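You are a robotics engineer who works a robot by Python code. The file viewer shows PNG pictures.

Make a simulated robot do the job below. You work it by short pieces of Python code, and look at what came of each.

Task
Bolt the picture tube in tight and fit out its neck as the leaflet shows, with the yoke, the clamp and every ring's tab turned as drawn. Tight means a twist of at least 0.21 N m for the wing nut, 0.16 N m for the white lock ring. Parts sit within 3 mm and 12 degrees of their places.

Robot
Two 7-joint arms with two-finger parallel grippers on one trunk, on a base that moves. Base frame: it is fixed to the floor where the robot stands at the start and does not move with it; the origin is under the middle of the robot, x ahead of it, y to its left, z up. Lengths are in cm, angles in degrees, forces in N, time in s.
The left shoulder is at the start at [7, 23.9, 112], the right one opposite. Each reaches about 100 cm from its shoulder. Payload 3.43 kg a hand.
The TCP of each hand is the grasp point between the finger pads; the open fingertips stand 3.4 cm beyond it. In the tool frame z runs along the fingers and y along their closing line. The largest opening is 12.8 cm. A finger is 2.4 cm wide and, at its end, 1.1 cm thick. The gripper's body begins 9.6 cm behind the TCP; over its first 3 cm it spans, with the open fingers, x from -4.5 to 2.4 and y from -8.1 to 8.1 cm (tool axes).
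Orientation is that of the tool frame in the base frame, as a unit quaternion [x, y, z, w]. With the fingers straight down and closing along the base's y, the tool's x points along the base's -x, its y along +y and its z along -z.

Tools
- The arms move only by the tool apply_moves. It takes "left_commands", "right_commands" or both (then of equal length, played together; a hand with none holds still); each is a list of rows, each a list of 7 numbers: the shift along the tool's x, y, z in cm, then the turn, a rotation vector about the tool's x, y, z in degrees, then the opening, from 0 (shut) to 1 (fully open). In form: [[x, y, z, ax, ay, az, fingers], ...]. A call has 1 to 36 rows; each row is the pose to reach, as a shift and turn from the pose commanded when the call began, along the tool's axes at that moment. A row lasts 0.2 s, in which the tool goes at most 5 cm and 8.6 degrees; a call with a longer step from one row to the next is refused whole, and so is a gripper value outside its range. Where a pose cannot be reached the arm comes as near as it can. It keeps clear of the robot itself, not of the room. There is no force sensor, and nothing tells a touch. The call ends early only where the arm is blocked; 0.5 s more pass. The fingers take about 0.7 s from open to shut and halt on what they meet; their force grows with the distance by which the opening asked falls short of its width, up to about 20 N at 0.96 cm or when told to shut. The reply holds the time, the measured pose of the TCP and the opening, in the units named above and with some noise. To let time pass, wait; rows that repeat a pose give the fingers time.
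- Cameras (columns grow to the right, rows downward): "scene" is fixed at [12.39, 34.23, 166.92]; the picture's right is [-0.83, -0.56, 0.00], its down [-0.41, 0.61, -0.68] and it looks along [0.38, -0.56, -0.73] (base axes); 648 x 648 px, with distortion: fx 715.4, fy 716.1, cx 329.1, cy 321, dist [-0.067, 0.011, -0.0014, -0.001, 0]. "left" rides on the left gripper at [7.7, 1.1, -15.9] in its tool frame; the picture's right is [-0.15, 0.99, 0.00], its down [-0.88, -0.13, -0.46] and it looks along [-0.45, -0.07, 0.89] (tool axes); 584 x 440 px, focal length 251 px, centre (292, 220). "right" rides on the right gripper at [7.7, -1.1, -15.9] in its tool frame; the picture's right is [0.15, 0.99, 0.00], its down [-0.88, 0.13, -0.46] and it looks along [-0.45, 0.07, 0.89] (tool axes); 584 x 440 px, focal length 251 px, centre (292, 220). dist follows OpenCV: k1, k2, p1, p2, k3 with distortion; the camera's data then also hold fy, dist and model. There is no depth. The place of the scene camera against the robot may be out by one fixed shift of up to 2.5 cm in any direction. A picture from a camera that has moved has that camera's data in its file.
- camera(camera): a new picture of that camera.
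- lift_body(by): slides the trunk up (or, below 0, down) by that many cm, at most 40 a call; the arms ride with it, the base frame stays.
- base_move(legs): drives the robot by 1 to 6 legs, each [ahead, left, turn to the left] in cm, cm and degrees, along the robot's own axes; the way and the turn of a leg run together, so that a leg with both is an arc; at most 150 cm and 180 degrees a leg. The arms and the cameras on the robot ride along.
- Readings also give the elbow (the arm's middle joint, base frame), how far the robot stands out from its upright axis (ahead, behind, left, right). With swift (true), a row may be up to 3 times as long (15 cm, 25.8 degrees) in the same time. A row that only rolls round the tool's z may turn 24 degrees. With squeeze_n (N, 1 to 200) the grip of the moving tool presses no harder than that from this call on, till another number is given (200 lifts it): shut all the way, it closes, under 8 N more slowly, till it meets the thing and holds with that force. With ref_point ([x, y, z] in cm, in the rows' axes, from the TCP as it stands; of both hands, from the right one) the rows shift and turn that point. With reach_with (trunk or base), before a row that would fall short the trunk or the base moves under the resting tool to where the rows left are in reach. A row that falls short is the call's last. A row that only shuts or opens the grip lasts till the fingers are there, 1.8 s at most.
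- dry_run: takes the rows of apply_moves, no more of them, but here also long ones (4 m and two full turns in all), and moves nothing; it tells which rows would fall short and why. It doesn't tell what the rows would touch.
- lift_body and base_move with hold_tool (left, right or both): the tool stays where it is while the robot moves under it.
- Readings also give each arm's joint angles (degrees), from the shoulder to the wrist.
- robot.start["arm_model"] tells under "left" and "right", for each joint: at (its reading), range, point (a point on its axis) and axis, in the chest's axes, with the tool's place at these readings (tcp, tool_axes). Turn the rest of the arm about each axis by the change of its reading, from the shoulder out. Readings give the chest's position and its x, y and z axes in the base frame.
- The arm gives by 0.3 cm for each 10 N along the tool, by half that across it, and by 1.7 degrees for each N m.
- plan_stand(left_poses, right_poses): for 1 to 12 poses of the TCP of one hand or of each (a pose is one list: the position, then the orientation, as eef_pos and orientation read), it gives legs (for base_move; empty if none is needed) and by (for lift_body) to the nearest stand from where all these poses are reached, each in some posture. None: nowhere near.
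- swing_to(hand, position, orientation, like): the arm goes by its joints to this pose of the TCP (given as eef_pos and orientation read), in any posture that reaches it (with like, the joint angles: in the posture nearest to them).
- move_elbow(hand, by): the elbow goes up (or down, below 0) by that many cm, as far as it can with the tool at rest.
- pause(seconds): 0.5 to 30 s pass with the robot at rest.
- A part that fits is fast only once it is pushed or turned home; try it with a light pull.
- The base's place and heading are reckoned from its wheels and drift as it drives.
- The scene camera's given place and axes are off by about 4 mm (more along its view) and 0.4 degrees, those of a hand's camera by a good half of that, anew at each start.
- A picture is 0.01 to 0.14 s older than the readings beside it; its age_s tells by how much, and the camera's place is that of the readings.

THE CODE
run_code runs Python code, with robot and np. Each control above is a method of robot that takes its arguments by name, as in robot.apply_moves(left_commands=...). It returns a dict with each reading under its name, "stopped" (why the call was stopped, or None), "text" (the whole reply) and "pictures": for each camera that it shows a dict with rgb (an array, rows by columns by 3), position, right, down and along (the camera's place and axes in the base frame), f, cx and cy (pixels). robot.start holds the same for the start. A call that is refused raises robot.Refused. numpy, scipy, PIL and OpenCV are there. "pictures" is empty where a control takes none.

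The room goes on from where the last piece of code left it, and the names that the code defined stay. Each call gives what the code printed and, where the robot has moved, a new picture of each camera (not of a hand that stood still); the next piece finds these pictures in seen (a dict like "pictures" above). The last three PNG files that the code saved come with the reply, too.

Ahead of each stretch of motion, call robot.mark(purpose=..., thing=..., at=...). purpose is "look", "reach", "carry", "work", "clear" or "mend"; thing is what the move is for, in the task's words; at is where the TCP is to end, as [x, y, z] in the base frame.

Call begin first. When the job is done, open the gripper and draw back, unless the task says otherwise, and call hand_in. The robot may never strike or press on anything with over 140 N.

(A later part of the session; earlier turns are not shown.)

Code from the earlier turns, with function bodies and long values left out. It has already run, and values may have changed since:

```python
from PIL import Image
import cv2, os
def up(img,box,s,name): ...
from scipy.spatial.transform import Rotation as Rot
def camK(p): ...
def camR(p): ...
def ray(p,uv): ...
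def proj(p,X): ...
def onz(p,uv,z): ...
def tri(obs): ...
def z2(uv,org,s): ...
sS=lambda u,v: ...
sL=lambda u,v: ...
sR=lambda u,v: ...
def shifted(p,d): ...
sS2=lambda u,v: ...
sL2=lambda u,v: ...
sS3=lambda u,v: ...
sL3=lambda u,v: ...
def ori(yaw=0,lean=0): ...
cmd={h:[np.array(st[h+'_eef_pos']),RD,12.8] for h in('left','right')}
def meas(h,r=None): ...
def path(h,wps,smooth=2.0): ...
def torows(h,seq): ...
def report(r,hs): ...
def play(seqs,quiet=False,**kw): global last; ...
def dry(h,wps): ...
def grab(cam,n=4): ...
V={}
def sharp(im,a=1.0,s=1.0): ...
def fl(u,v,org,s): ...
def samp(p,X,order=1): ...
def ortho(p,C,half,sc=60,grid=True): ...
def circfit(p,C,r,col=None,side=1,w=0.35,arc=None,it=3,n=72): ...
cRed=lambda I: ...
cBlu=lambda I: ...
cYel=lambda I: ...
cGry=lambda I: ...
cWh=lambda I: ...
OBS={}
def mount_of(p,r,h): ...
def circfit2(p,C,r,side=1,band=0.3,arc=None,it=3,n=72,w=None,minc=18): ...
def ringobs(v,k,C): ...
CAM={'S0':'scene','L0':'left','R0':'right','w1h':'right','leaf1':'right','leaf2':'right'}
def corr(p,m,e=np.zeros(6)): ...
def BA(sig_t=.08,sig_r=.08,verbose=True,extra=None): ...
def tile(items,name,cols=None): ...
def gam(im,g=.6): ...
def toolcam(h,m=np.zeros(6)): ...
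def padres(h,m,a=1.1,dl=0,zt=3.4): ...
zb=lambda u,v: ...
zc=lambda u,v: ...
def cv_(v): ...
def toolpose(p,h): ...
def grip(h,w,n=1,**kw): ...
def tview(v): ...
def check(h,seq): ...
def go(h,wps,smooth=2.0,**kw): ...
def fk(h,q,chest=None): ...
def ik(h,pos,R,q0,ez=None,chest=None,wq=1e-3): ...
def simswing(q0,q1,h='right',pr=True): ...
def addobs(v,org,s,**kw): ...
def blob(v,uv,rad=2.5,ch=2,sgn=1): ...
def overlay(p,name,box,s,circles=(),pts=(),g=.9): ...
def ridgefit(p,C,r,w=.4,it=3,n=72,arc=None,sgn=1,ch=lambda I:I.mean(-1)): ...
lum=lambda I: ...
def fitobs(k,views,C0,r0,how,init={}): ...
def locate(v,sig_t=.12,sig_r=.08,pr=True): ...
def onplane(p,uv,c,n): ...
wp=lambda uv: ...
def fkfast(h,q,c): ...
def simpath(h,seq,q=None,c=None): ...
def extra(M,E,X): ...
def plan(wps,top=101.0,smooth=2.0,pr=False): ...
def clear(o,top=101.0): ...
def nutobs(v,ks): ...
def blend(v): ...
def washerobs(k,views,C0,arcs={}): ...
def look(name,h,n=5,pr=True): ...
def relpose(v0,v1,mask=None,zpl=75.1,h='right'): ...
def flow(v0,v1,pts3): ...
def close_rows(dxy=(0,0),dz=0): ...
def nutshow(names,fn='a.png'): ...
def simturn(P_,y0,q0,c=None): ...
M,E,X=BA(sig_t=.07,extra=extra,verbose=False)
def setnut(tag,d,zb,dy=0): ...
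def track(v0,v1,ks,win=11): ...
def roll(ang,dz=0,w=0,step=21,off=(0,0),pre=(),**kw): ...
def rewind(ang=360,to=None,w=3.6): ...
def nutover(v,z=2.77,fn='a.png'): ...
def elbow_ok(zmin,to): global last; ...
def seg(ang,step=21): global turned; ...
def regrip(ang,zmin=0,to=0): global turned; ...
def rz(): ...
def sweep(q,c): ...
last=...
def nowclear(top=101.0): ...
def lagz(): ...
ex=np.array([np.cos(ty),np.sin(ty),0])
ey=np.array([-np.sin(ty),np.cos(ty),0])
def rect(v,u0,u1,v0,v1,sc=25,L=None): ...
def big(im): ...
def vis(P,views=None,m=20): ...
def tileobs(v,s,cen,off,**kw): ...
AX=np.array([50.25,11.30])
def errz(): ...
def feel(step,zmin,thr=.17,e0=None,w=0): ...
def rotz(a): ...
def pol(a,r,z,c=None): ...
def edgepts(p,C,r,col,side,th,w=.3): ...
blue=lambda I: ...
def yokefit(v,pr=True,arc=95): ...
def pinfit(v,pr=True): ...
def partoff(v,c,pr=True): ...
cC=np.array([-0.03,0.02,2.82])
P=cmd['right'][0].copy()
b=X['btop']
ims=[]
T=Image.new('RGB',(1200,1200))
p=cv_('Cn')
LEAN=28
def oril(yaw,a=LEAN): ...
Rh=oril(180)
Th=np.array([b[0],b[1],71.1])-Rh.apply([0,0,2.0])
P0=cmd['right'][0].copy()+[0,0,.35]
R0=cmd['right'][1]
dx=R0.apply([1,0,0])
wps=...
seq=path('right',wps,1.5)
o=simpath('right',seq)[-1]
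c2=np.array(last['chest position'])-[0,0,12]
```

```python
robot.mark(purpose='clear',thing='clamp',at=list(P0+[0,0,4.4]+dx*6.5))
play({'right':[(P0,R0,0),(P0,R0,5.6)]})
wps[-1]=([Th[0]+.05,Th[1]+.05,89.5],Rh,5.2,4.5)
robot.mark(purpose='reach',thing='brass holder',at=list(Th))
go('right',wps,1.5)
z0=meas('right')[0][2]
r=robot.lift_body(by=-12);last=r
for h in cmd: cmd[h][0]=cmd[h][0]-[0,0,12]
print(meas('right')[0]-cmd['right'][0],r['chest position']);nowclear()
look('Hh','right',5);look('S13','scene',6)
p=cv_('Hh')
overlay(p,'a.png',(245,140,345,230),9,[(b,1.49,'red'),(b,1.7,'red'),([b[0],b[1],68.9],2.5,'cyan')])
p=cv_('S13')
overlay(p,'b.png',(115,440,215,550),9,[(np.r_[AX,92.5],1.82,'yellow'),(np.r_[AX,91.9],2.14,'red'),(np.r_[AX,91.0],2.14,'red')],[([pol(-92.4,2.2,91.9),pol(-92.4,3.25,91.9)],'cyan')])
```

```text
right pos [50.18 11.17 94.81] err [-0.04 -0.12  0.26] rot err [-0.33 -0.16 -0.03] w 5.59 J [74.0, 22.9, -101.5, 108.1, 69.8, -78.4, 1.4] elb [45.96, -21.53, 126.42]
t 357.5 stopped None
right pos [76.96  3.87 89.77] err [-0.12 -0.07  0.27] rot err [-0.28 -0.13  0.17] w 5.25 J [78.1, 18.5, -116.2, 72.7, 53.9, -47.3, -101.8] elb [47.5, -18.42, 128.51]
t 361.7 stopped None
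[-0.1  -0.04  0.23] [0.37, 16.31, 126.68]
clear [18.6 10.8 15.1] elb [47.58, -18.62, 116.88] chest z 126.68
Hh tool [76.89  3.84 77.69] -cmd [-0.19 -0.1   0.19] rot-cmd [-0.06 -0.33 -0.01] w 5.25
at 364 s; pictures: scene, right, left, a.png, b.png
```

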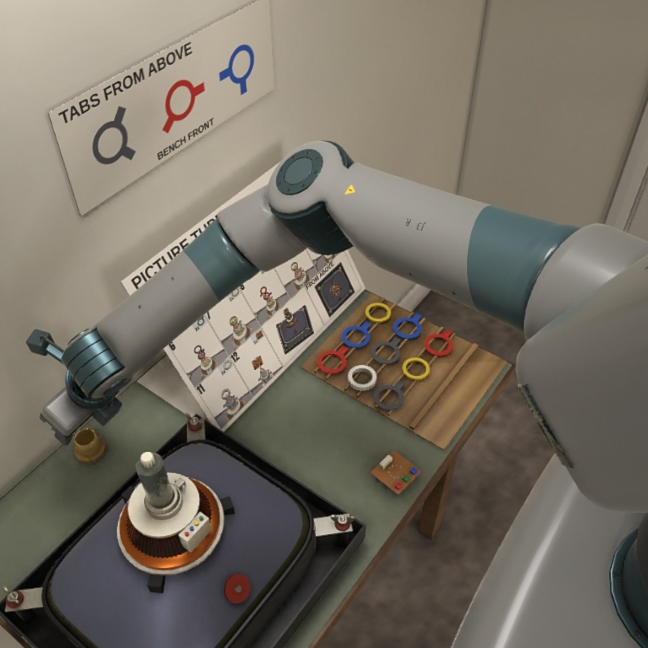

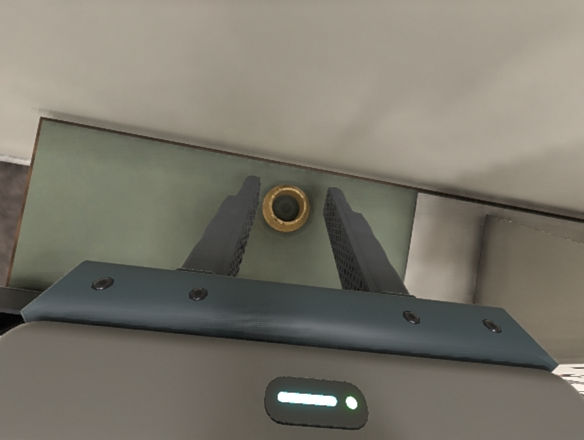

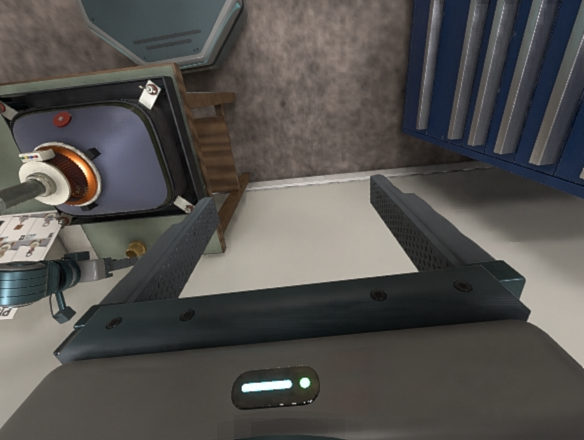

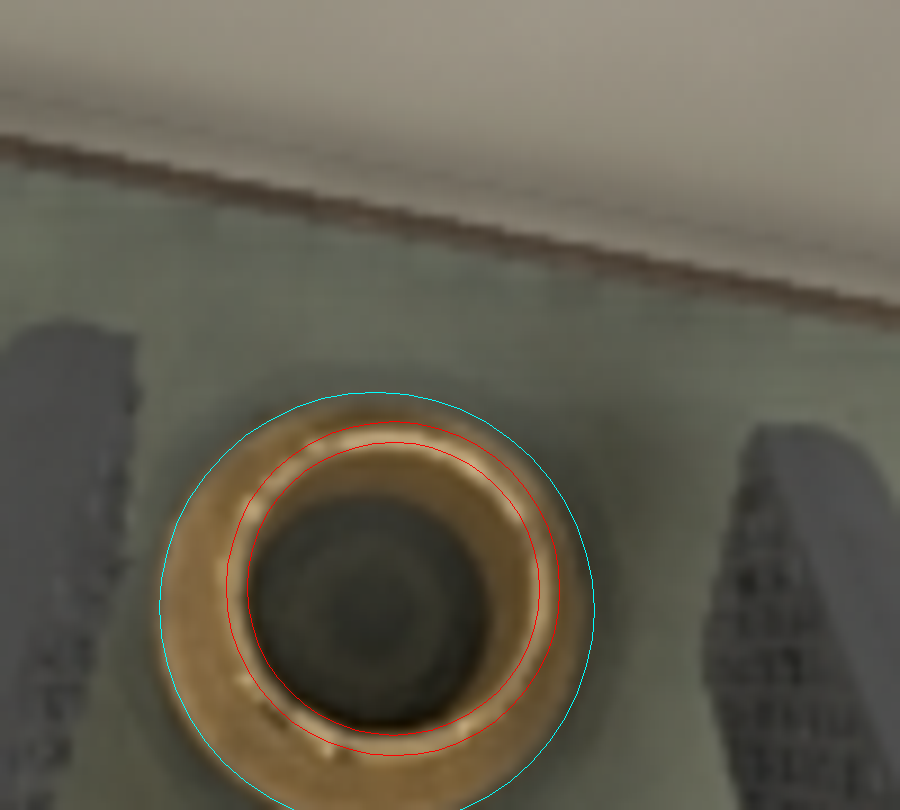

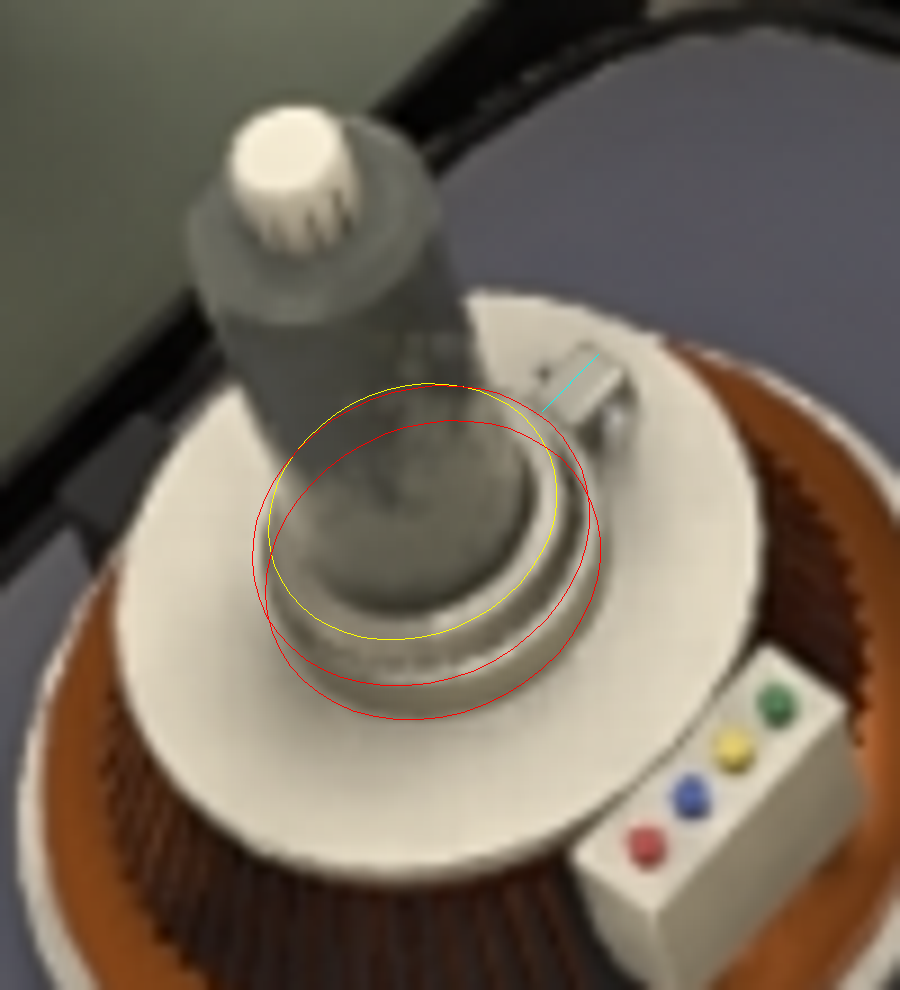

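```python
fitobs('btop',['Hh'],b,1.6,'ridge')
t,R=locate('Hh');d=Th-t;print('to go',d)
P=cmd['right'][0]+d*[.7,.7,1]
go('right',[(P,Rh,5.2,1.8)])
look('Hl','right',4)
fitobs('btop',['Hl'],b,1.6,'ridge')
t,R=locate('Hl');d=Th-t;print('to go',d)
```

```text
btop Hh [77.91  3.97 71.91] r 1.59 e 0.012
Hh tool [76.94  3.76 77.7 ] -cmd [-0.14 -0.18  0.2 ] E [ 0.08 -0.04 -0.    0.01  0.01  0.  ] {'btop': [0.0, -0.0]}
to go [ 0.09  0.13 -4.83]
right pos [77.02  3.85 73.02] err [-0.12 -0.18  0.35] rot err [-0.33 -0.13 -0.08] w 5.25 J [73.6, 15.9, -116.8, 65.7, 52.7, -43.4, -102.5] elb [46.81, -16.59, 113.58]
t 365.1 stopped None
Hl tool [76.95  3.89 72.96] -cmd [-0.2  -0.14  0.29] rot-cmd [-0.21 -0.18 -0.03] w 5.25
btop Hl [77.96  3.93 71.91] r 1.58 e 0.005
Hl tool [76.95  3.86 72.96] -cmd [-0.19 -0.17  0.3 ] E [ 0.03 -0.   -0.    0.    0.    0.  ] {'btop': [0.0, -0.0]}
to go [ 0.08  0.03 -0.1 ]
at 365 s; pictures: scene, right
```

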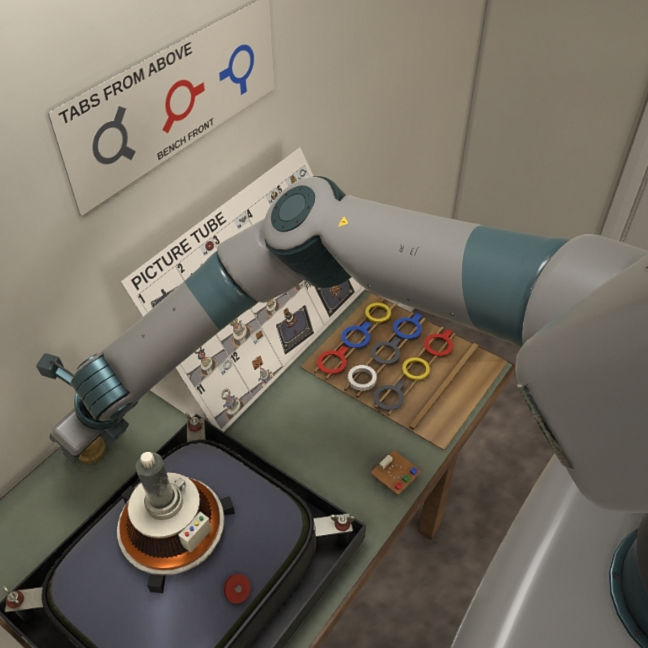

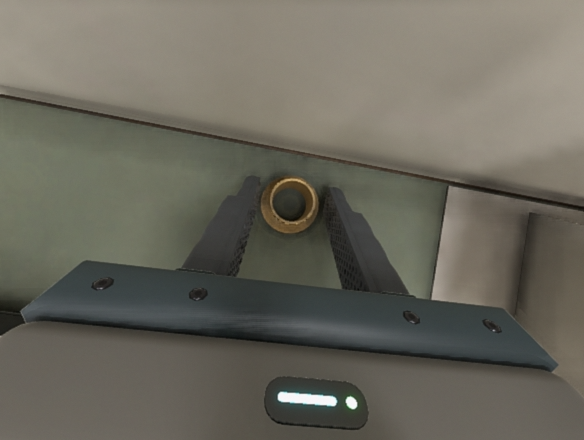

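```python
cmd['right'][0]=cmd['right'][0]+[-0.1,-0.08,0.22]
grip('right',0)
look('Hg','right',5)
p=cv_('Hg');t,R=toolpose(p,'right')
o=ridgefit(p,b,1.6);print(o)
o2=circfit(p,np.r_[o[0][:2],68.05],1.48,lambda I:I[...,0]-I[...,2],-1,w=.25,arc=[(-100,100)]);print(o2)
hT=R.inv().apply(o[0]-t);hB=R.inv().apply(np.r_[o[0][:2],68.05]-t);print(hT,hB)
overlay(p,'a.png',(250,160,335,245),10,[(o[0],1.48,'red'),(np.r_[o[0][:2],68.05],1.48,'cyan'),(np.r_[o[0][:2],68.9],2.5,'lime')])
```

```text
right pos [77.07  3.83 73.01] err [ 0.03 -0.12  0.12] rot err [-0.36 -0.02  0.03] w 3.29 J [73.6, 15.8, -116.9, 65.4, 53.1, -43.5, -103.0] elb [46.79, -16.69, 113.38]
t 366.2 stopped None
Hg tool [77.    3.85 73.01] -cmd [-0.04 -0.1   0.12] rot-cmd [-0.32  0.02 -0.02] w 3.29
(array([78.  ,  3.82, 71.91]), np.float64(1.5824044077697585), np.float64(0.008882216443353852))
(array([78.  ,  3.82, 68.05]), np.float64(1.4830796645993498), np.float64(0.012722584764188971), np.float64(1.0))
[0.36 0.03 1.44] [-1.45  0.01  4.84]
at 366 s; pictures: scene, right, a.png
```

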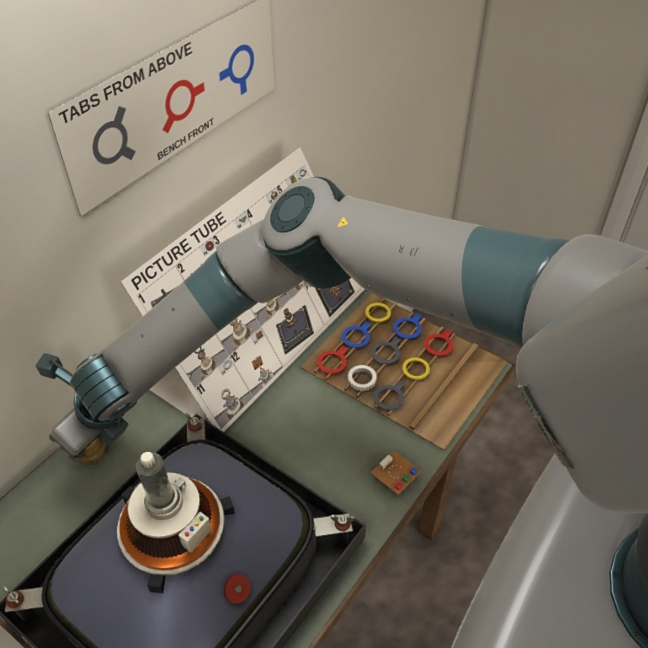

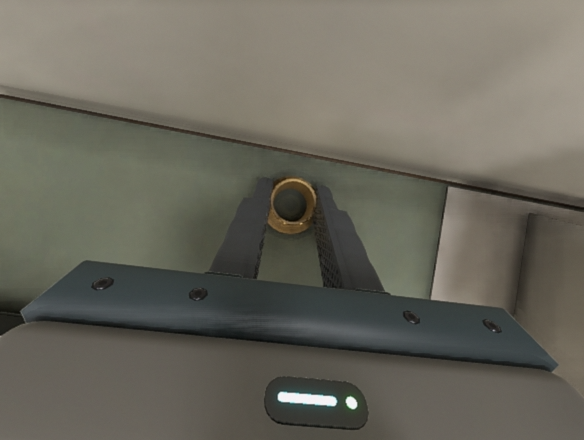

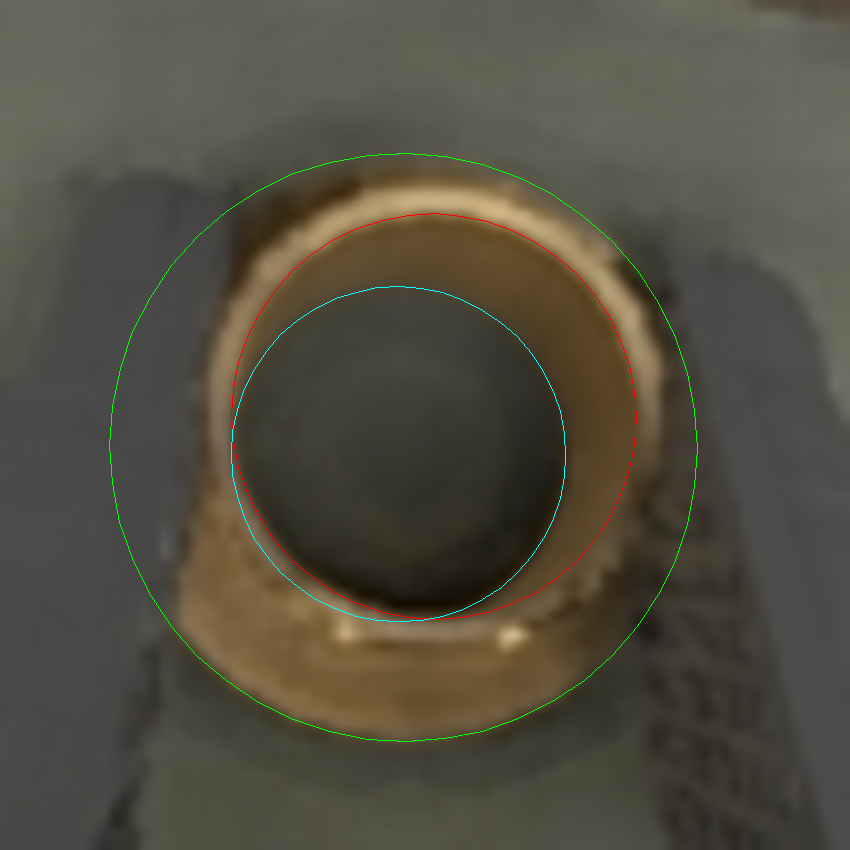

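```python
robot.mark(purpose='carry',thing='brass holder',at=[49.25,11.3,97.5])
P0=cmd['right'][0].copy();o=Rh.apply(hB);xy=AX-o[:2];print(o,xy)
wps=[(P0+[-.5,0,5],None,0,3),([70,5.5,96],Rh,0,4.5),([59,9,107.5],Rh,0,4.5),([xy[0],xy[1],108.3],Rh,0,4.0),([xy[0],xy[1],100.15-o[2]],Rh,0,2)]
seq=path('right',wps,1.5)
print(np.round([np.r_[s[0],np.linalg.norm((s[0]+o)[:2]-AX),s[0][2]+o[2]] for s in seq[-9:]],1))
c=plan(wps,smooth=1.5);check('right',seq)
play({'right':seq})
look('Hn','right',5)
p=cv_('Hn');t,R=toolpose(p,'right');cT=t+R.apply(hT);cB=t+R.apply(hB)
print('top',ridgefit(p,cT,1.6),cT,cB)
q=pinfit('Hn');print('need',q-cB)
overlay(p,'a.png',(240,150,345,255),8,[(cT,1.48,'red'),(cB,1.48,'cyan'),(q,.62,'lime'),(q-[0,0,1.4],1.45,'lime')])
```

```text
[ 1.   -0.01 -4.96] [49.25 11.31]
[[ 67.3   6.4  98.8  18.7  93.8]
 [ 64.4   7.3 101.8  15.7  96.9]
 [ 61.6   8.2 104.8  12.7  99.9]
 [ 58.4   9.1 107.1   9.5 102.1]
 [ 54.9  10.  107.8   5.8 102.9]
 [ 51.3  10.8 108.1   2.1 103.1]
 [ 49.4  11.3 107.3   0.2 102.3]
 [ 49.3  11.3 105.7   0.  100.8]
 [ 49.3  11.3 105.1   0.  100.2]]
rows 16 min clearance upper/fore/hand [16.5  9.3  1.5] Jmin [  74.   16. -117.   66.   54.  -84. -104.] Jmax [ 107.   27. -105.  135.   70.  -43.  -63.] end [ 104.   21. -107.  135.   66.  -84.  -63.] [ 47. -20. 136.]
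right pos [ 49.3   11.52 105.08] err [ 0.05  0.21 -0.03] rot err [-0.36 -0.02  0.03] w 3.29 J [105.2, 20.1, -106.7, 135.3, 66.4, -84.6, -61.8] elb [46.92, -19.4, 136.36]
t 370.0 stopped None
Hn tool [ 49.15  11.43 105.07] -cmd [-0.11  0.12 -0.04] rot-cmd [-0.29  0.07  0.  ] w 3.29
top (array([ 50.15,  11.4 , 103.97]), np.float64(1.5795453408106133), np.float64(0.013444320927144537)) [ 50.14  11.4  103.97] [ 50.14  11.4  100.11]
Hn pin [0.01 0.19] r 0.57 e 0.017 0.88
need [0.13 0.09 0.89]
at 370 s; pictures: scene, right, a.png
```

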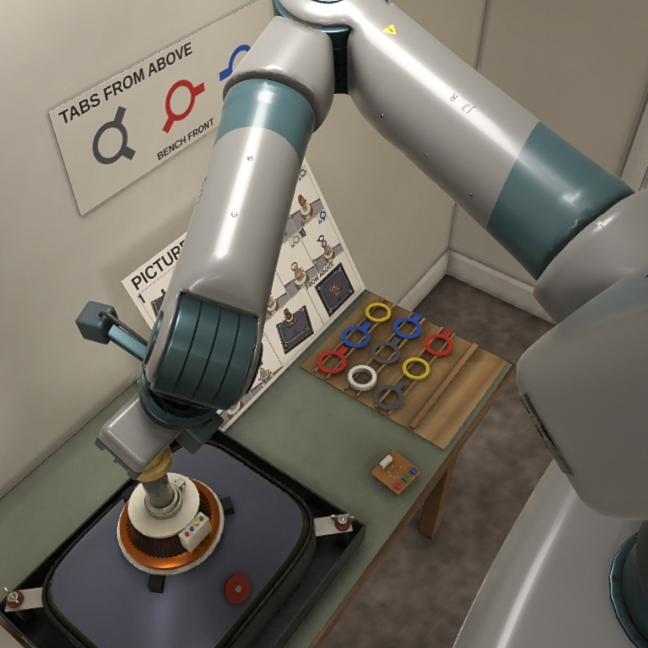

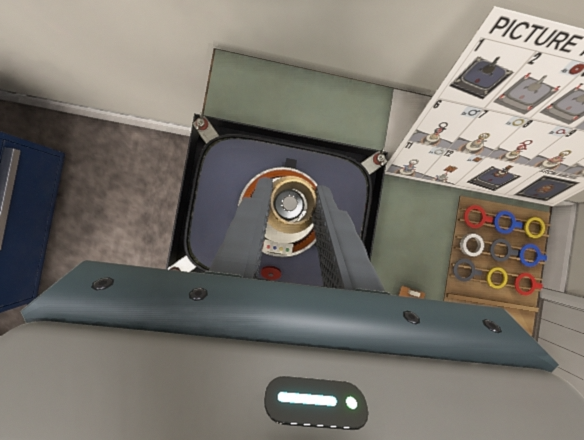

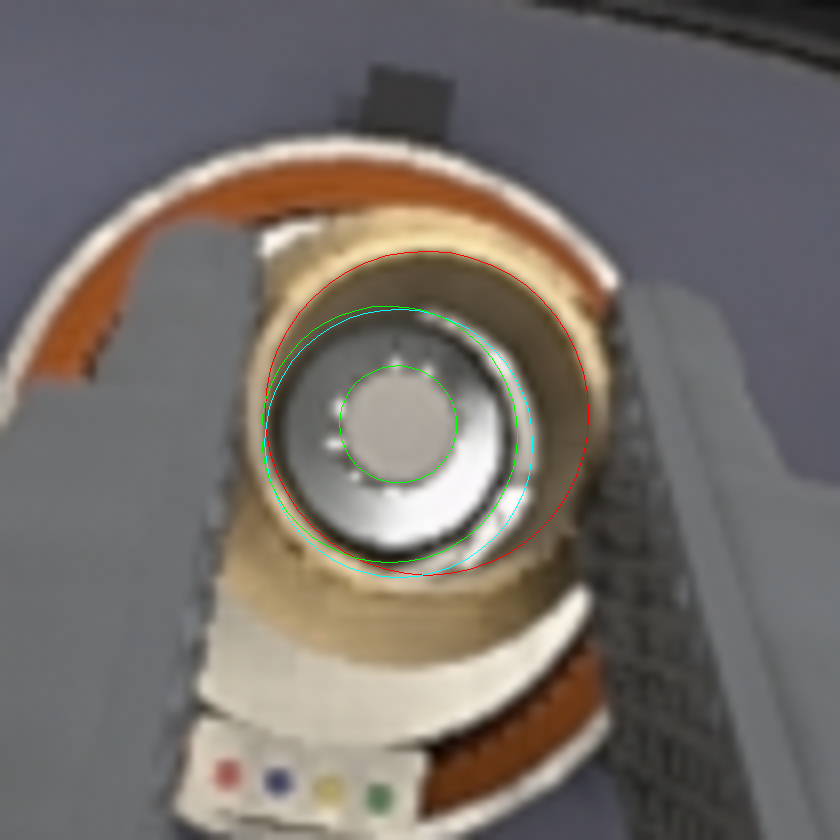

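```python
p0,R0,_=cmd['right']
P=p0+[0.09,0.04,-0.15]
play({'right':[(P-[0,0,k*.3],R0,0) for k in range(4)]})
look('Hn2','right',4)
p=cv_('Hn2');t,R=toolpose(p,'right');cT=t+R.apply(hT);cB=t+R.apply(hB)
print('top',ridgefit(p,cT,1.6),cT,cB)
q=pinfit('Hn2');print('need',q-cB)
overlay(p,'a.png',(240,150,345,255),8,[(cT,1.48,'red'),(cB,1.48,'cyan'),(q,.62,'lime')])
```

```text
right pos [ 49.37  11.4  104.04] err [ 0.03  0.05 -0.02] rot err [-0.36 -0.02  0.03] w 3.29 J [104.1, 19.8, -107.6, 135.0, 64.9, -84.5, -61.5] elb [47.32, -19.45, 135.67]
t 371.3 stopped None
Hn2 tool [ 49.26  11.41 104.05] -cmd [-0.09  0.06 -0.01] rot-cmd [-0.31  0.07 -0.01] w 3.29
top (array([ 50.25,  11.36, 102.95]), np.float64(1.5878139556461643), np.float64(0.010742186228873352)) [ 50.25  11.37 102.95] [50.25 11.37 99.09]
Hn2 pin [-0.05  0.14] r 0.55 e 0.016 0.79
need [-0.05  0.06  1.91]
at 371 s; pictures: scene, right, a.png
```

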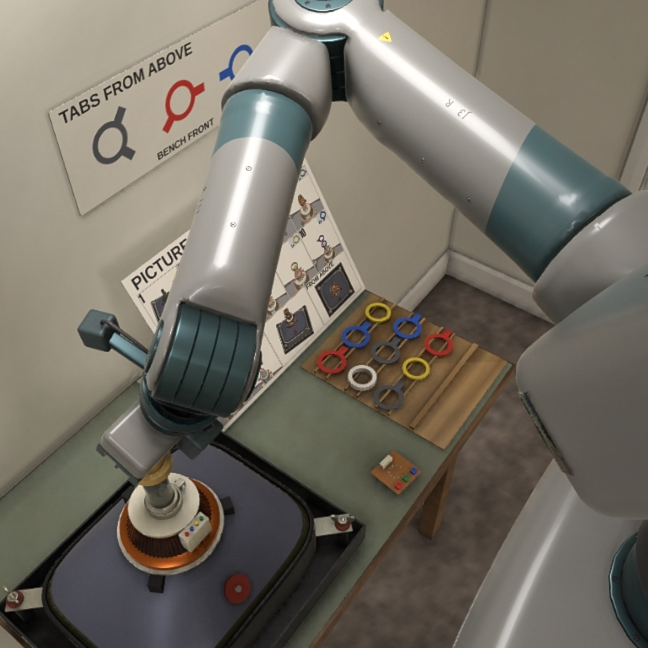

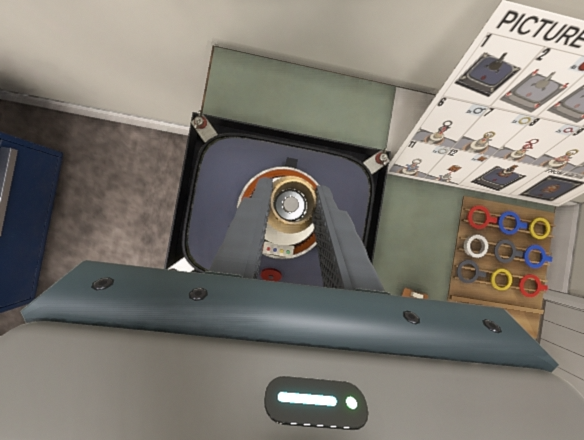

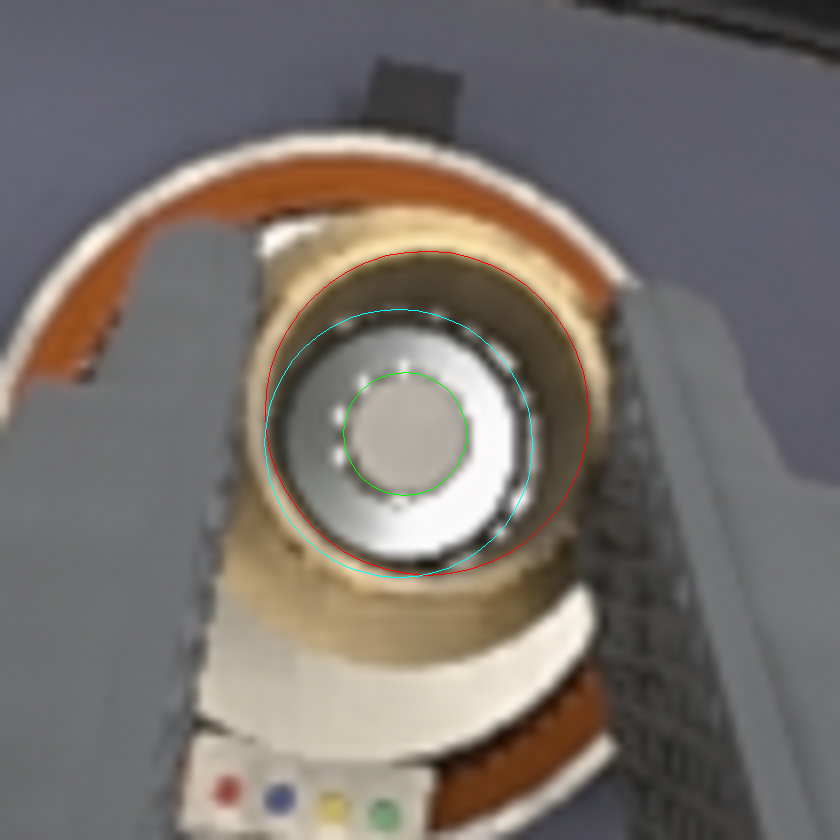

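```python
P=cmd['right'][0].copy();P[2]=103.0
go('right',[(P,Rh,0,.5)],1)
if errz()<.3:
    P=P.copy();P[2]=97.75
    go('right',[(P,Rh,0,1.2)],1.5)
    print(feel(.25,96.9,.22,0.03))
look('Hs','right',4);look('HsS','scene',4)
p=cv_('Hs');t,R=toolpose(p,'right');cT=t+R.apply(hT);cB=t+R.apply(hB);print(cT,cB)
tile([(V['Hs']['rgb'],(235,135,355,260),6),(V['HsS']['rgb'],(115,445,215,545),7.5)],'a.png')
```

```text
right pos [ 49.31  11.39 102.92] err [-0.03  0.04 -0.08] rot err [-0.33 -0.02 -0.08] w 3.29 J [103.0, 19.6, -108.5, 135.0, 63.2, -84.5, -60.9] elb [47.24, -19.1, 134.72]
t 372.4 stopped None
right pos [49.28 11.31 97.78] err [-0.06 -0.04  0.03] rot err [-0.11 -0.02 -0.03] w 3.29 J [97.3, 18.8, -112.8, 133.9, 55.2, -84.2, -59.0] elb [48.28, -18.72, 130.64]
t 373.9 stopped None
z [49.31 11.47 97.67] err [-0.03  0.12  0.17] rot [-0.1 -0.1 -0. ] w 3.29
z [49.3  11.47 97.67] err [-0.04  0.12  0.42] rot [-0.1 -0.1  0.1] w 3.29
True
Hs tool [49.24 11.43 97.68] -cmd [-0.1   0.08  0.43] rot-cmd [-0.06 -0.31 -0.04] w 3.29
[50.25 11.4  96.59] [50.27 11.42 92.73]
at 375 s; pictures: scene, right, a.png
```

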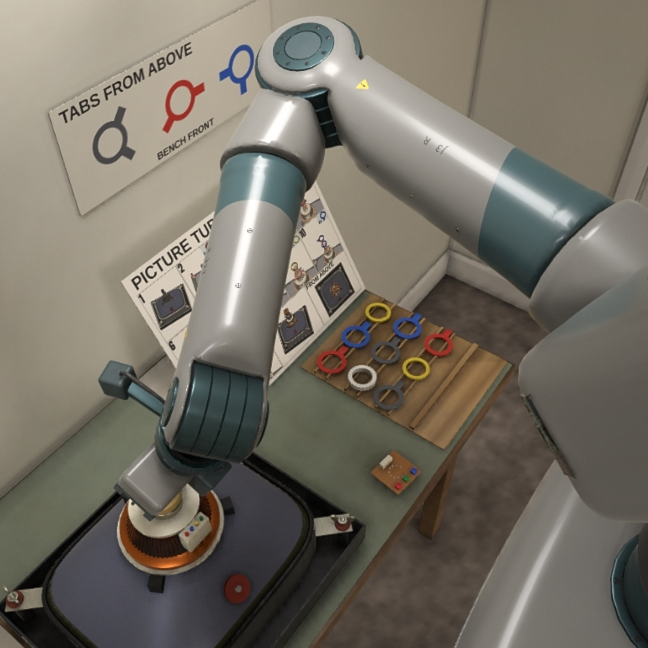

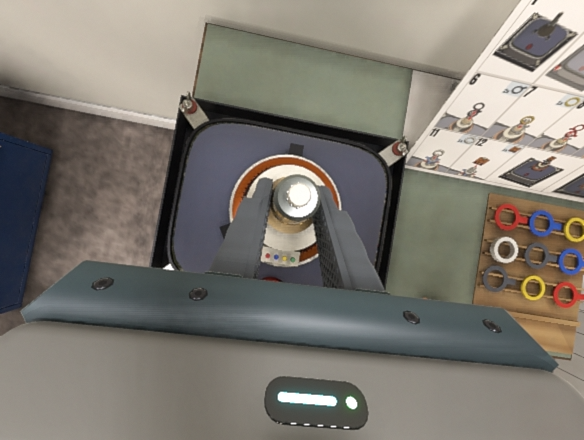

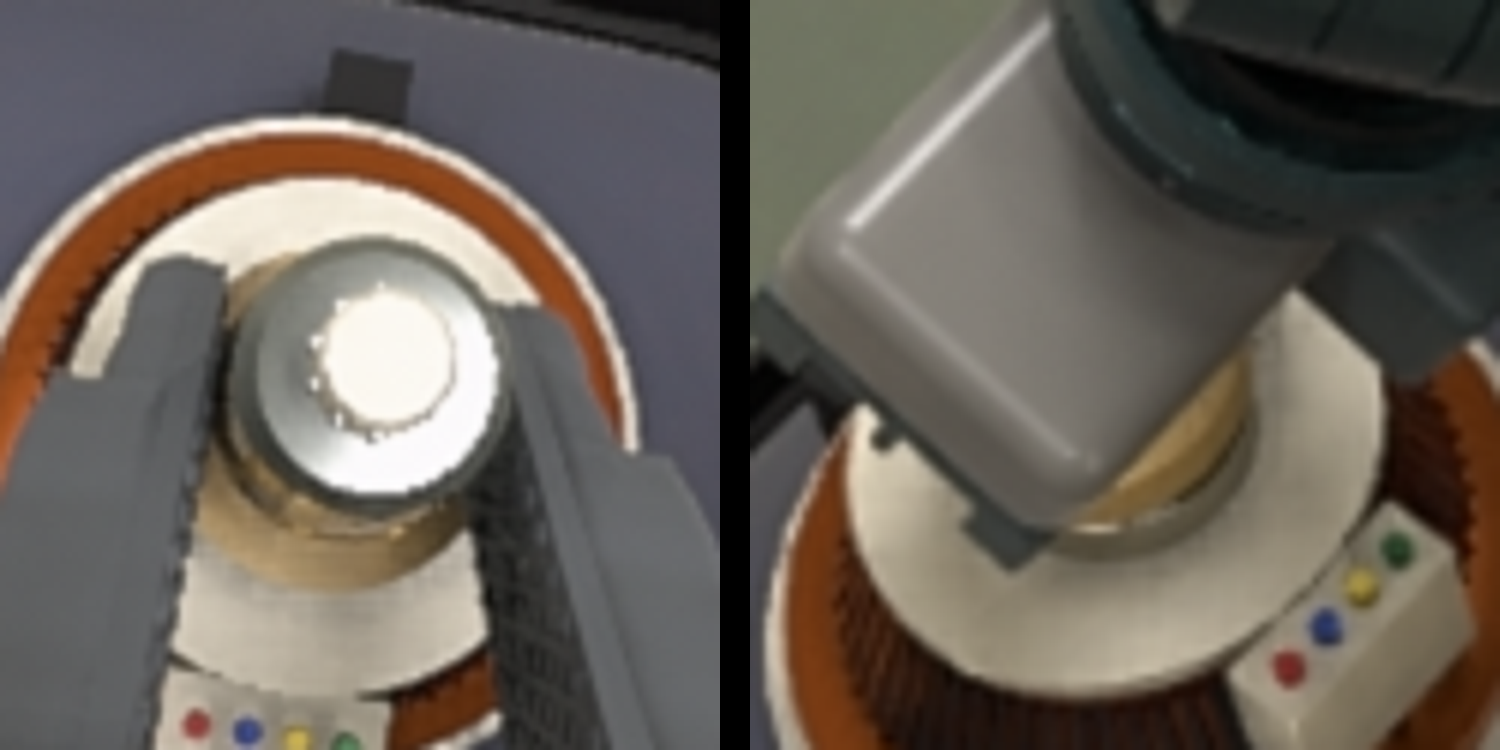

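```python
robot.mark(purpose='work',thing='brass holder',at=[49.3,11.4,97.7])
p0=cmd['right'][0].copy()
P=p0.copy();P[2]=98.1
play({'right':[(p0+[0,0,.4],Rh,0),(P,Rh,0)]})
look('Hp','right',3)
tile([(V['Hs']['rgb'],(235,135,355,260),6),(V['Hp']['rgb'],(235,135,355,260),6)],'a.png')
```

```text
right pos [49.32 11.47 97.67] err [-0.02  0.12 -0.43] rot err [-0.11 -0.02 -0.03] w 3.29 J [97.2, 18.8, -112.8, 133.9, 55.0, -84.2, -58.9] elb [48.3, -18.73, 130.6]
t 375.9 stopped None
Hp tool [49.21 11.44 97.65] -cmd [-0.13  0.09 -0.45] rot-cmd [-0.06 -0.02 -0.09] w 3.29
at 376 s; pictures: scene, a.png
```

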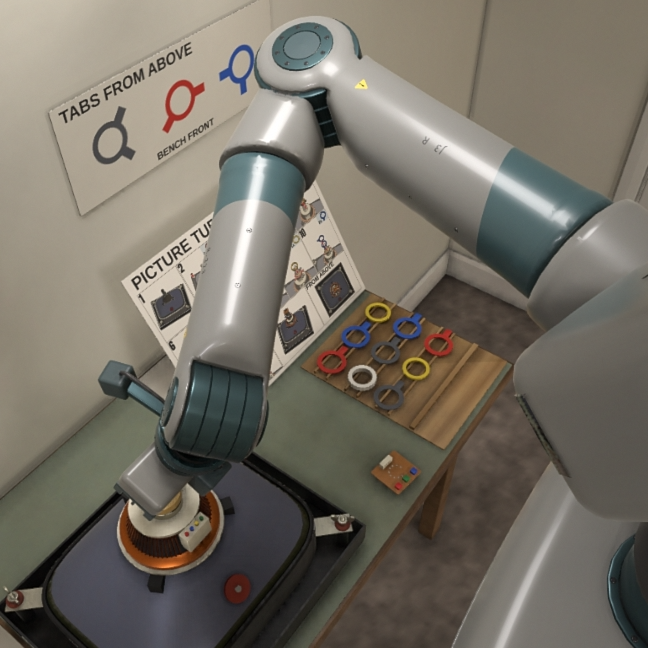

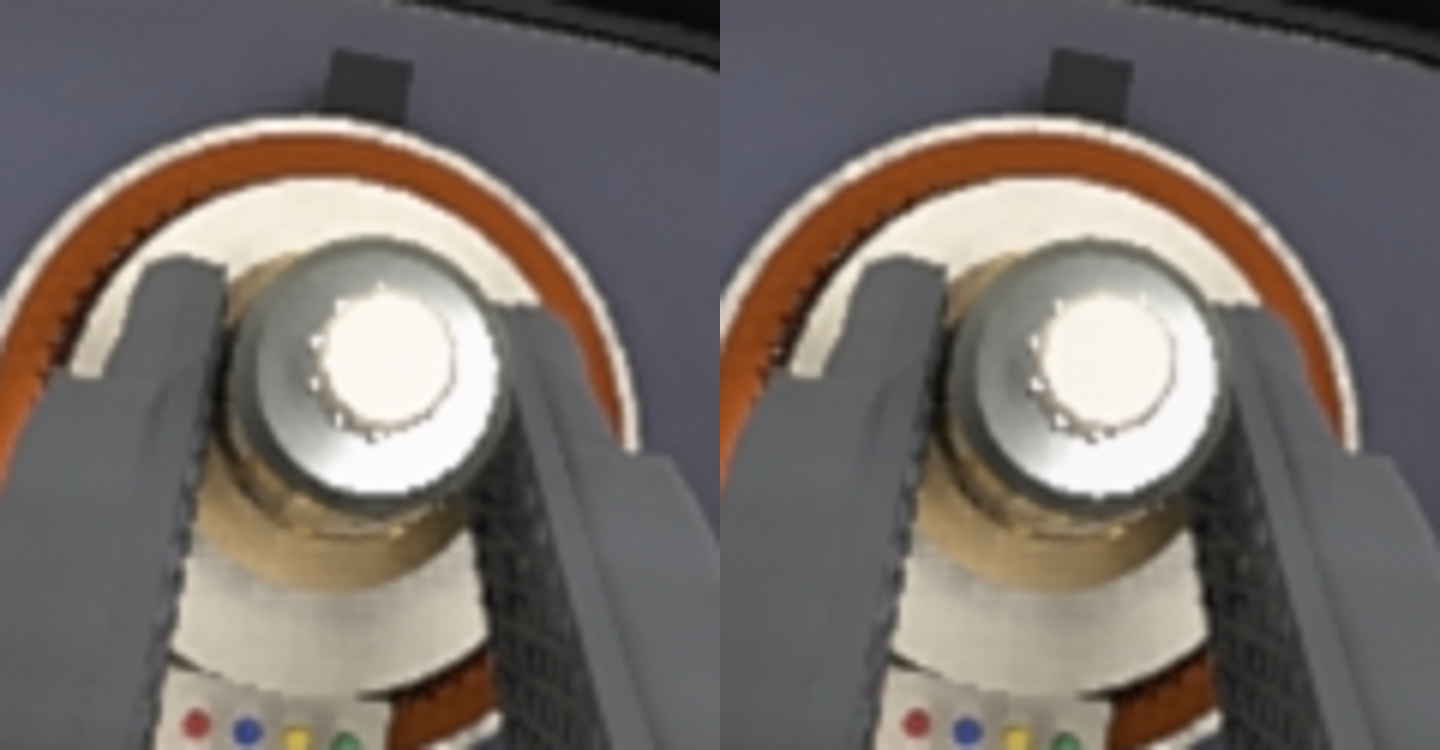

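```python
RK=['redA','redB','bluA','bluB','gryA','gryB','yelA','yelB']
def okview(v,k,r=2.9):
    p=cv_(v);th=np.linspace(0,2*np.pi,16);P=X[k]+r*np.c_[np.cos(th),np.sin(th),0*th];u=proj(p,P)
    return ((u[:,0]>1)&(u[:,0]<582)&(u[:,1]>1)&(u[:,1]<258+(u[:,0]-90)*.105)).all() and ((P-p['position'])@p['along']>0).all()
for v in ['Yl','Yg','Ch','Cl','n1g','n1h','Yh','FRt']:
    for k in RK:
        if okview(v,k) and (v,k) not in OBS:
            s=ringobs(v,k,onz(V[v],proj(cv_(v),X[k]),X[k][2]));print(s)
```

```text
Yl redA [ 42.01 -46.42  69.24] r 2.58 e 0.018 0.94 | [-0.   -0.01] r 1.72 e 0.017
Yl redB [ 55.82 -32.42  69.23] r 2.59 e 0.009 0.94 | [-0. -0.] r 1.76 e 0.010
Yl bluA [ 48.73 -46.82  69.27] r 2.60 e 0.010 0.94 | [-0.02 -0.  ] r 1.73 e 0.014
Yl bluB [ 55.5  -39.75  69.27] r 2.60 e 0.009 0.94 | [-0.  0.] r 1.74 e 0.011
Yl gryA [ 43.51 -31.29  69.25] r 2.57 e 0.018 0.94 | [-0.01  0.02] r 1.76 e 0.026
Yl gryB [ 49.04 -39.49  69.26] r 2.58 e 0.014 0.94 | [-0.01  0.01] r 1.76 e 0.024
Yl yelA [ 42.67 -39.22  69.43] r 2.40 e 0.010 1.00 | [-0.  0.] r 1.74 e 0.014
Yl yelB [ 55.17 -47.07  69.48] r 2.40 e 0.011 1.00 | [ 0.01 -0.01] r 1.75 e 0.011
Yg redA [ 42.05 -46.45  69.24] r 2.58 e 0.015 0.94 | [-0.04 -0.01] r 1.73 e 0.020
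Yg redB [ 55.84 -32.4   69.23] r 2.59 e 0.007 0.94 | [0.   0.01] r 1.77 e 0.008
Yg bluB [ 55.55 -39.74  69.27] r 2.60 e 0.007 0.94 | [0. 0.] r 1.74 e 0.009
Yg gryA [ 43.53 -31.29  69.25] r 2.58 e 0.012 0.94 | [-0.02  0.01] r 1.76 e 0.018
Yg gryB [ 49.08 -39.48  69.26] r 2.59 e 0.013 0.94 | [-0. -0.] r 1.75 e 0.026
Yg yelA [ 42.67 -39.25  69.43] r 2.41 e 0.010 1.00 | [-0.01  0.  ] r 1.75 e 0.009
Ch gryA [ 43.52 -31.5   69.25] r 2.60 e 0.010 0.94 | [0.   0.01] r 1.78 e 0.009
Ch yelA [ 42.65 -39.54  69.43] r 2.42 e 0.010 1.00 | [ 0.01 -0.  ] r 1.78 e 0.007
Cl gryA [ 43.72 -31.49  69.25] r 2.60 e 0.010 0.94 | [-0. -0.] r 1.78 e 0.011
n1g redA [ 42.25 -46.31  69.24] r 2.61 e 0.010 0.94 | [-0.01 -0.  ] r 1.78 e 0.008
n1g bluA [ 49.02 -46.71  69.27] r 2.62 e 0.007 0.94 | [ 0.   -0.01] r 1.77 e 0.009
n1g gryB [ 49.37 -39.26  69.26] r 2.62 e 0.012 0.93 | [-0.  0.] r 1.79 e 0.014
n1g yelA [ 42.94 -38.96  69.43] r 2.42 e 0.008 1.00 | [-0.01 -0.01] r 1.78 e 0.007
Yh gryA [ 43.57 -31.26  69.25] r 2.56 e 0.018 0.65 | [-0.02 -0.05] r 1.71 e 0.032
FRt gryA [ 43.5  -31.56  69.25] r 2.58 e 0.019 0.93 | [-0.03  0.03] r 1.75 e 0.029
at 376 s; pictures: none, as the robot has not moved
```

```python
import time;t0=time.time()
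Xold=dict(X)
try:
    M,E,X=BA(sig_t=.09,extra=extra,verbose=False)
except Exception as e: print('BA fail',e)
for k in Xold: X.setdefault(k,Xold[k])
print(time.time()-t0)
for k in RK+['ycol','clamp','btop','ntop','railc','railc2','boardc']: print(k,X[k],X[k]-Xold[k])
print(M)
ims=[]
for v,k,s in [('Cl','gryA',7),('n1g','redA',6),('n1g','yelA',7),('Yg','redB',7)]:
    p=cv_(v);u=proj(p,X[k]);h=300/s;r=2.58 if k[0]!='y' else 2.4;zt=69.45 if k[0]!='y' else 69.75
    c=lambda z:[X[k][0],X[k][1],z]
    ims.append(overlay(p,None,(max(u[0]-h,0),max(u[1]-h,0),max(u[0]-h,0)+2*h,max(u[1]-h,0)+2*h),s,[(c(zt),r,'white'),(c(zt),1.77,'white'),(c(69.1),r,'cyan'),(c(69.1),1.77,'cyan')]).resize((600,600)))
T=Image.new('RGB',(1200,1200))
for i,m in enumerate(ims):T.paste(m,(600*(i%2),600*(i//2)))
T.save('a.png')
```

```text
76.34407091140747
redA [ 42.1  -46.16  69.21] [-0.02  0.03 -0.03]
redB [ 55.7  -32.23  69.24] [-0.03  0.04  0.01]
bluA [ 48.74 -46.54  69.23] [-0.02  0.03 -0.04]
bluB [ 55.41 -39.5   69.24] [-0.    0.04 -0.03]
gryA [ 43.55 -31.16  69.24] [-0.02  0.05 -0.01]
gryB [ 49.02 -39.26  69.24] [-0.01  0.04 -0.03]
yelA [ 42.73 -39.    69.43] [-0.02  0.04 -0.  ]
yelB [ 55.1  -46.77  69.45] [-0.01  0.03 -0.03]
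ycol [ 53.53 -18.84  74.75] [-0.03  0.04  0.01]
clamp [ 42.38 -15.85  68.91] [-0.02  0.04  0.01]
btop [77.93  3.92 71.94] [-0.04  0.03  0.03]
ntop [ 50.21  11.32 101.03] [-0.03  0.02  0.02]
railc [ 36.15 -50.13  69.05] [-0.02  0.03 -0.02]
railc2 [ 37.04 -50.17  69.1 ] [-0.02  0.03 -0.02]
boardc [ 30.35 -50.26  68.27] [-0.03  0.04 -0.02]
{'scene': array([ 0.04,  0.01,  0.54,  0.06,  0.04, -0.16]), 'left': array([-0.11, -0.37, -0.36,  0.06,  0.18, -0.33]), 'right': array([-0.11,  0.12,  0.51,  0.07,  0.15, -0.09])}
at 376 s; pictures: a.png
```

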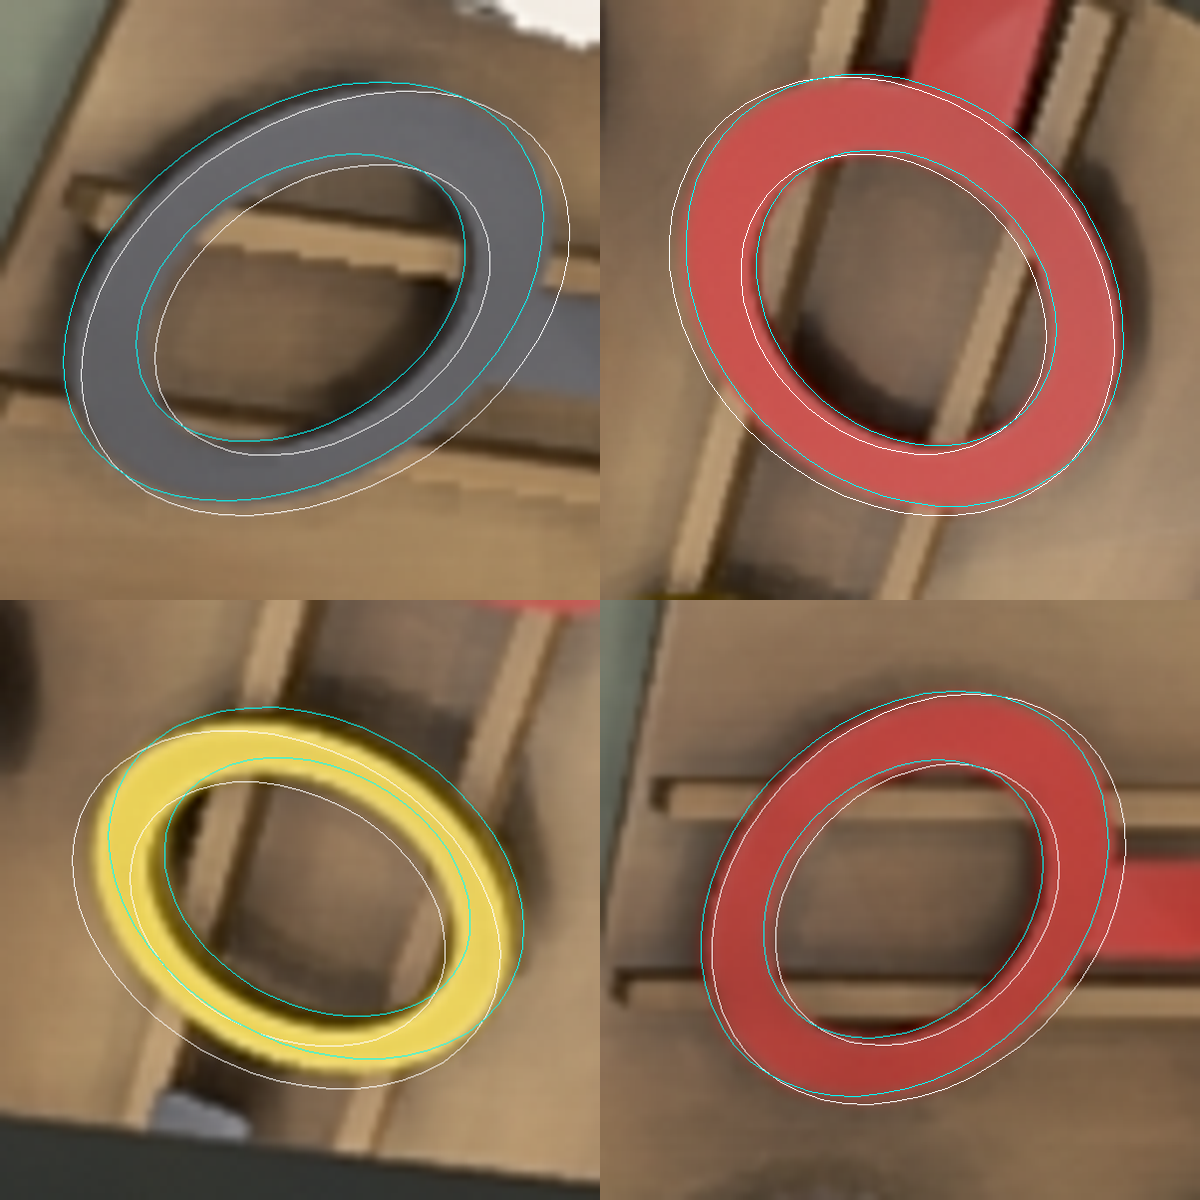

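```python
AX=np.array([50.23,11.32])
def bench(u,v,z): return np.r_[(49.0*ex*0+np.array([49.0,-39.3,0])+u*ex+v*ey)[:2],z]
def tob(P): d=np.array(P)[:2]-[49.0,-39.3];return np.array([d@ex[:2],d@ey[:2]])
def bortho(v,z,u0=-10,u1=10,v0=-13,v1=12,sc=40):
    gu=np.arange(u1,u0,-1/sc);gv=np.arange(v1,v0,-1/sc)
    P=np.array([49.0,-39.3,z])+gu[:,None,None]*ex+gv[None,:,None]*ey
    return np.clip(samp(cv_(v),P,3),0,255).astype(np.uint8)
im=bortho('Yl',69.04);im2=bortho('n1h',69.04)
for m in (im,im2):
    for k in range(-10,11):
        for l in range(-13,13): cv2.circle(m,(int((12-l)*40),int((10-k)*40)),3 if k%5==0 and l%5==0 else 1,(0,255,0),-1)
Image.fromarray(np.hstack([im,im2])).save('a.png')
for k in RK: print(k,tob(X[k]))
for v in ['Yl','Yh','Ch','Cl','FRt']:
    p=cv_(v);o=circfit(p,np.array([49.35,-31.95,70.04]),1.72,blue,-1,w=.35);OBS[v,'lock']=proj(p,o[0]);print(v,o, circfit(p,o[0],2.5,blue,1,w=.3)[:2])
X['lock'],e=tri([(cv_(v),OBS[v,'lock']) for v in ['Yl','Yh','Ch','Cl','FRt']]);print(X['lock'],e,tob(X['lock']))
```

```text
redA [-6.61 -7.14]
redB [6.4  7.35]
bluA [ 0.04 -7.24]
bluB [6.41 0.07]
gryA [-5.79  7.91]
gryB [0.02 0.04]
yelA [-6.28  0.04]
yelB [ 6.41 -7.21]
Yl (array([ 49.36, -31.94,  70.04]), np.float64(1.718665412475162), np.float64(0.012237746159697305), np.float64(1.0)) (array([ 49.35, -31.94,  70.04]), np.float64(2.4483216620662245))
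Yh (array([ 49.37, -31.93,  70.04]), np.float64(1.721261104439316), np.float64(0.007376227225377008), np.float64(1.0)) (array([ 49.37, -31.92,  70.04]), np.float64(2.4403712537570517))
Ch (array([ 49.31, -31.91,  70.04]), np.float64(1.7321748948120057), np.float64(0.006157466342021745), np.float64(1.0)) (array([ 49.31, -31.91,  70.04]), np.float64(2.418296493960151))
Cl (array([ 49.32, -31.92,  70.04]), np.float64(1.7371711387985607), np.float64(0.00561271977421518), np.float64(1.0)) (array([ 49.31, -31.92,  70.04]), np.float64(2.4249455787276784))
FRt (array([ 49.4 , -31.89,  70.04]), np.float64(1.7222227204003453), np.float64(0.008861322402607508), np.float64(1.0)) (array([ 49.39, -31.89,  70.04]), np.float64(2.4464745174028018))
[ 49.32 -31.98  69.95] [array([0., 0.]), array([0.1, 0.1]), array([ 0.1, -0.1]), array([-0.3, -0.1]), array([0., 0.])] [0.01 7.32]
at 376 s; pictures: a.png
```

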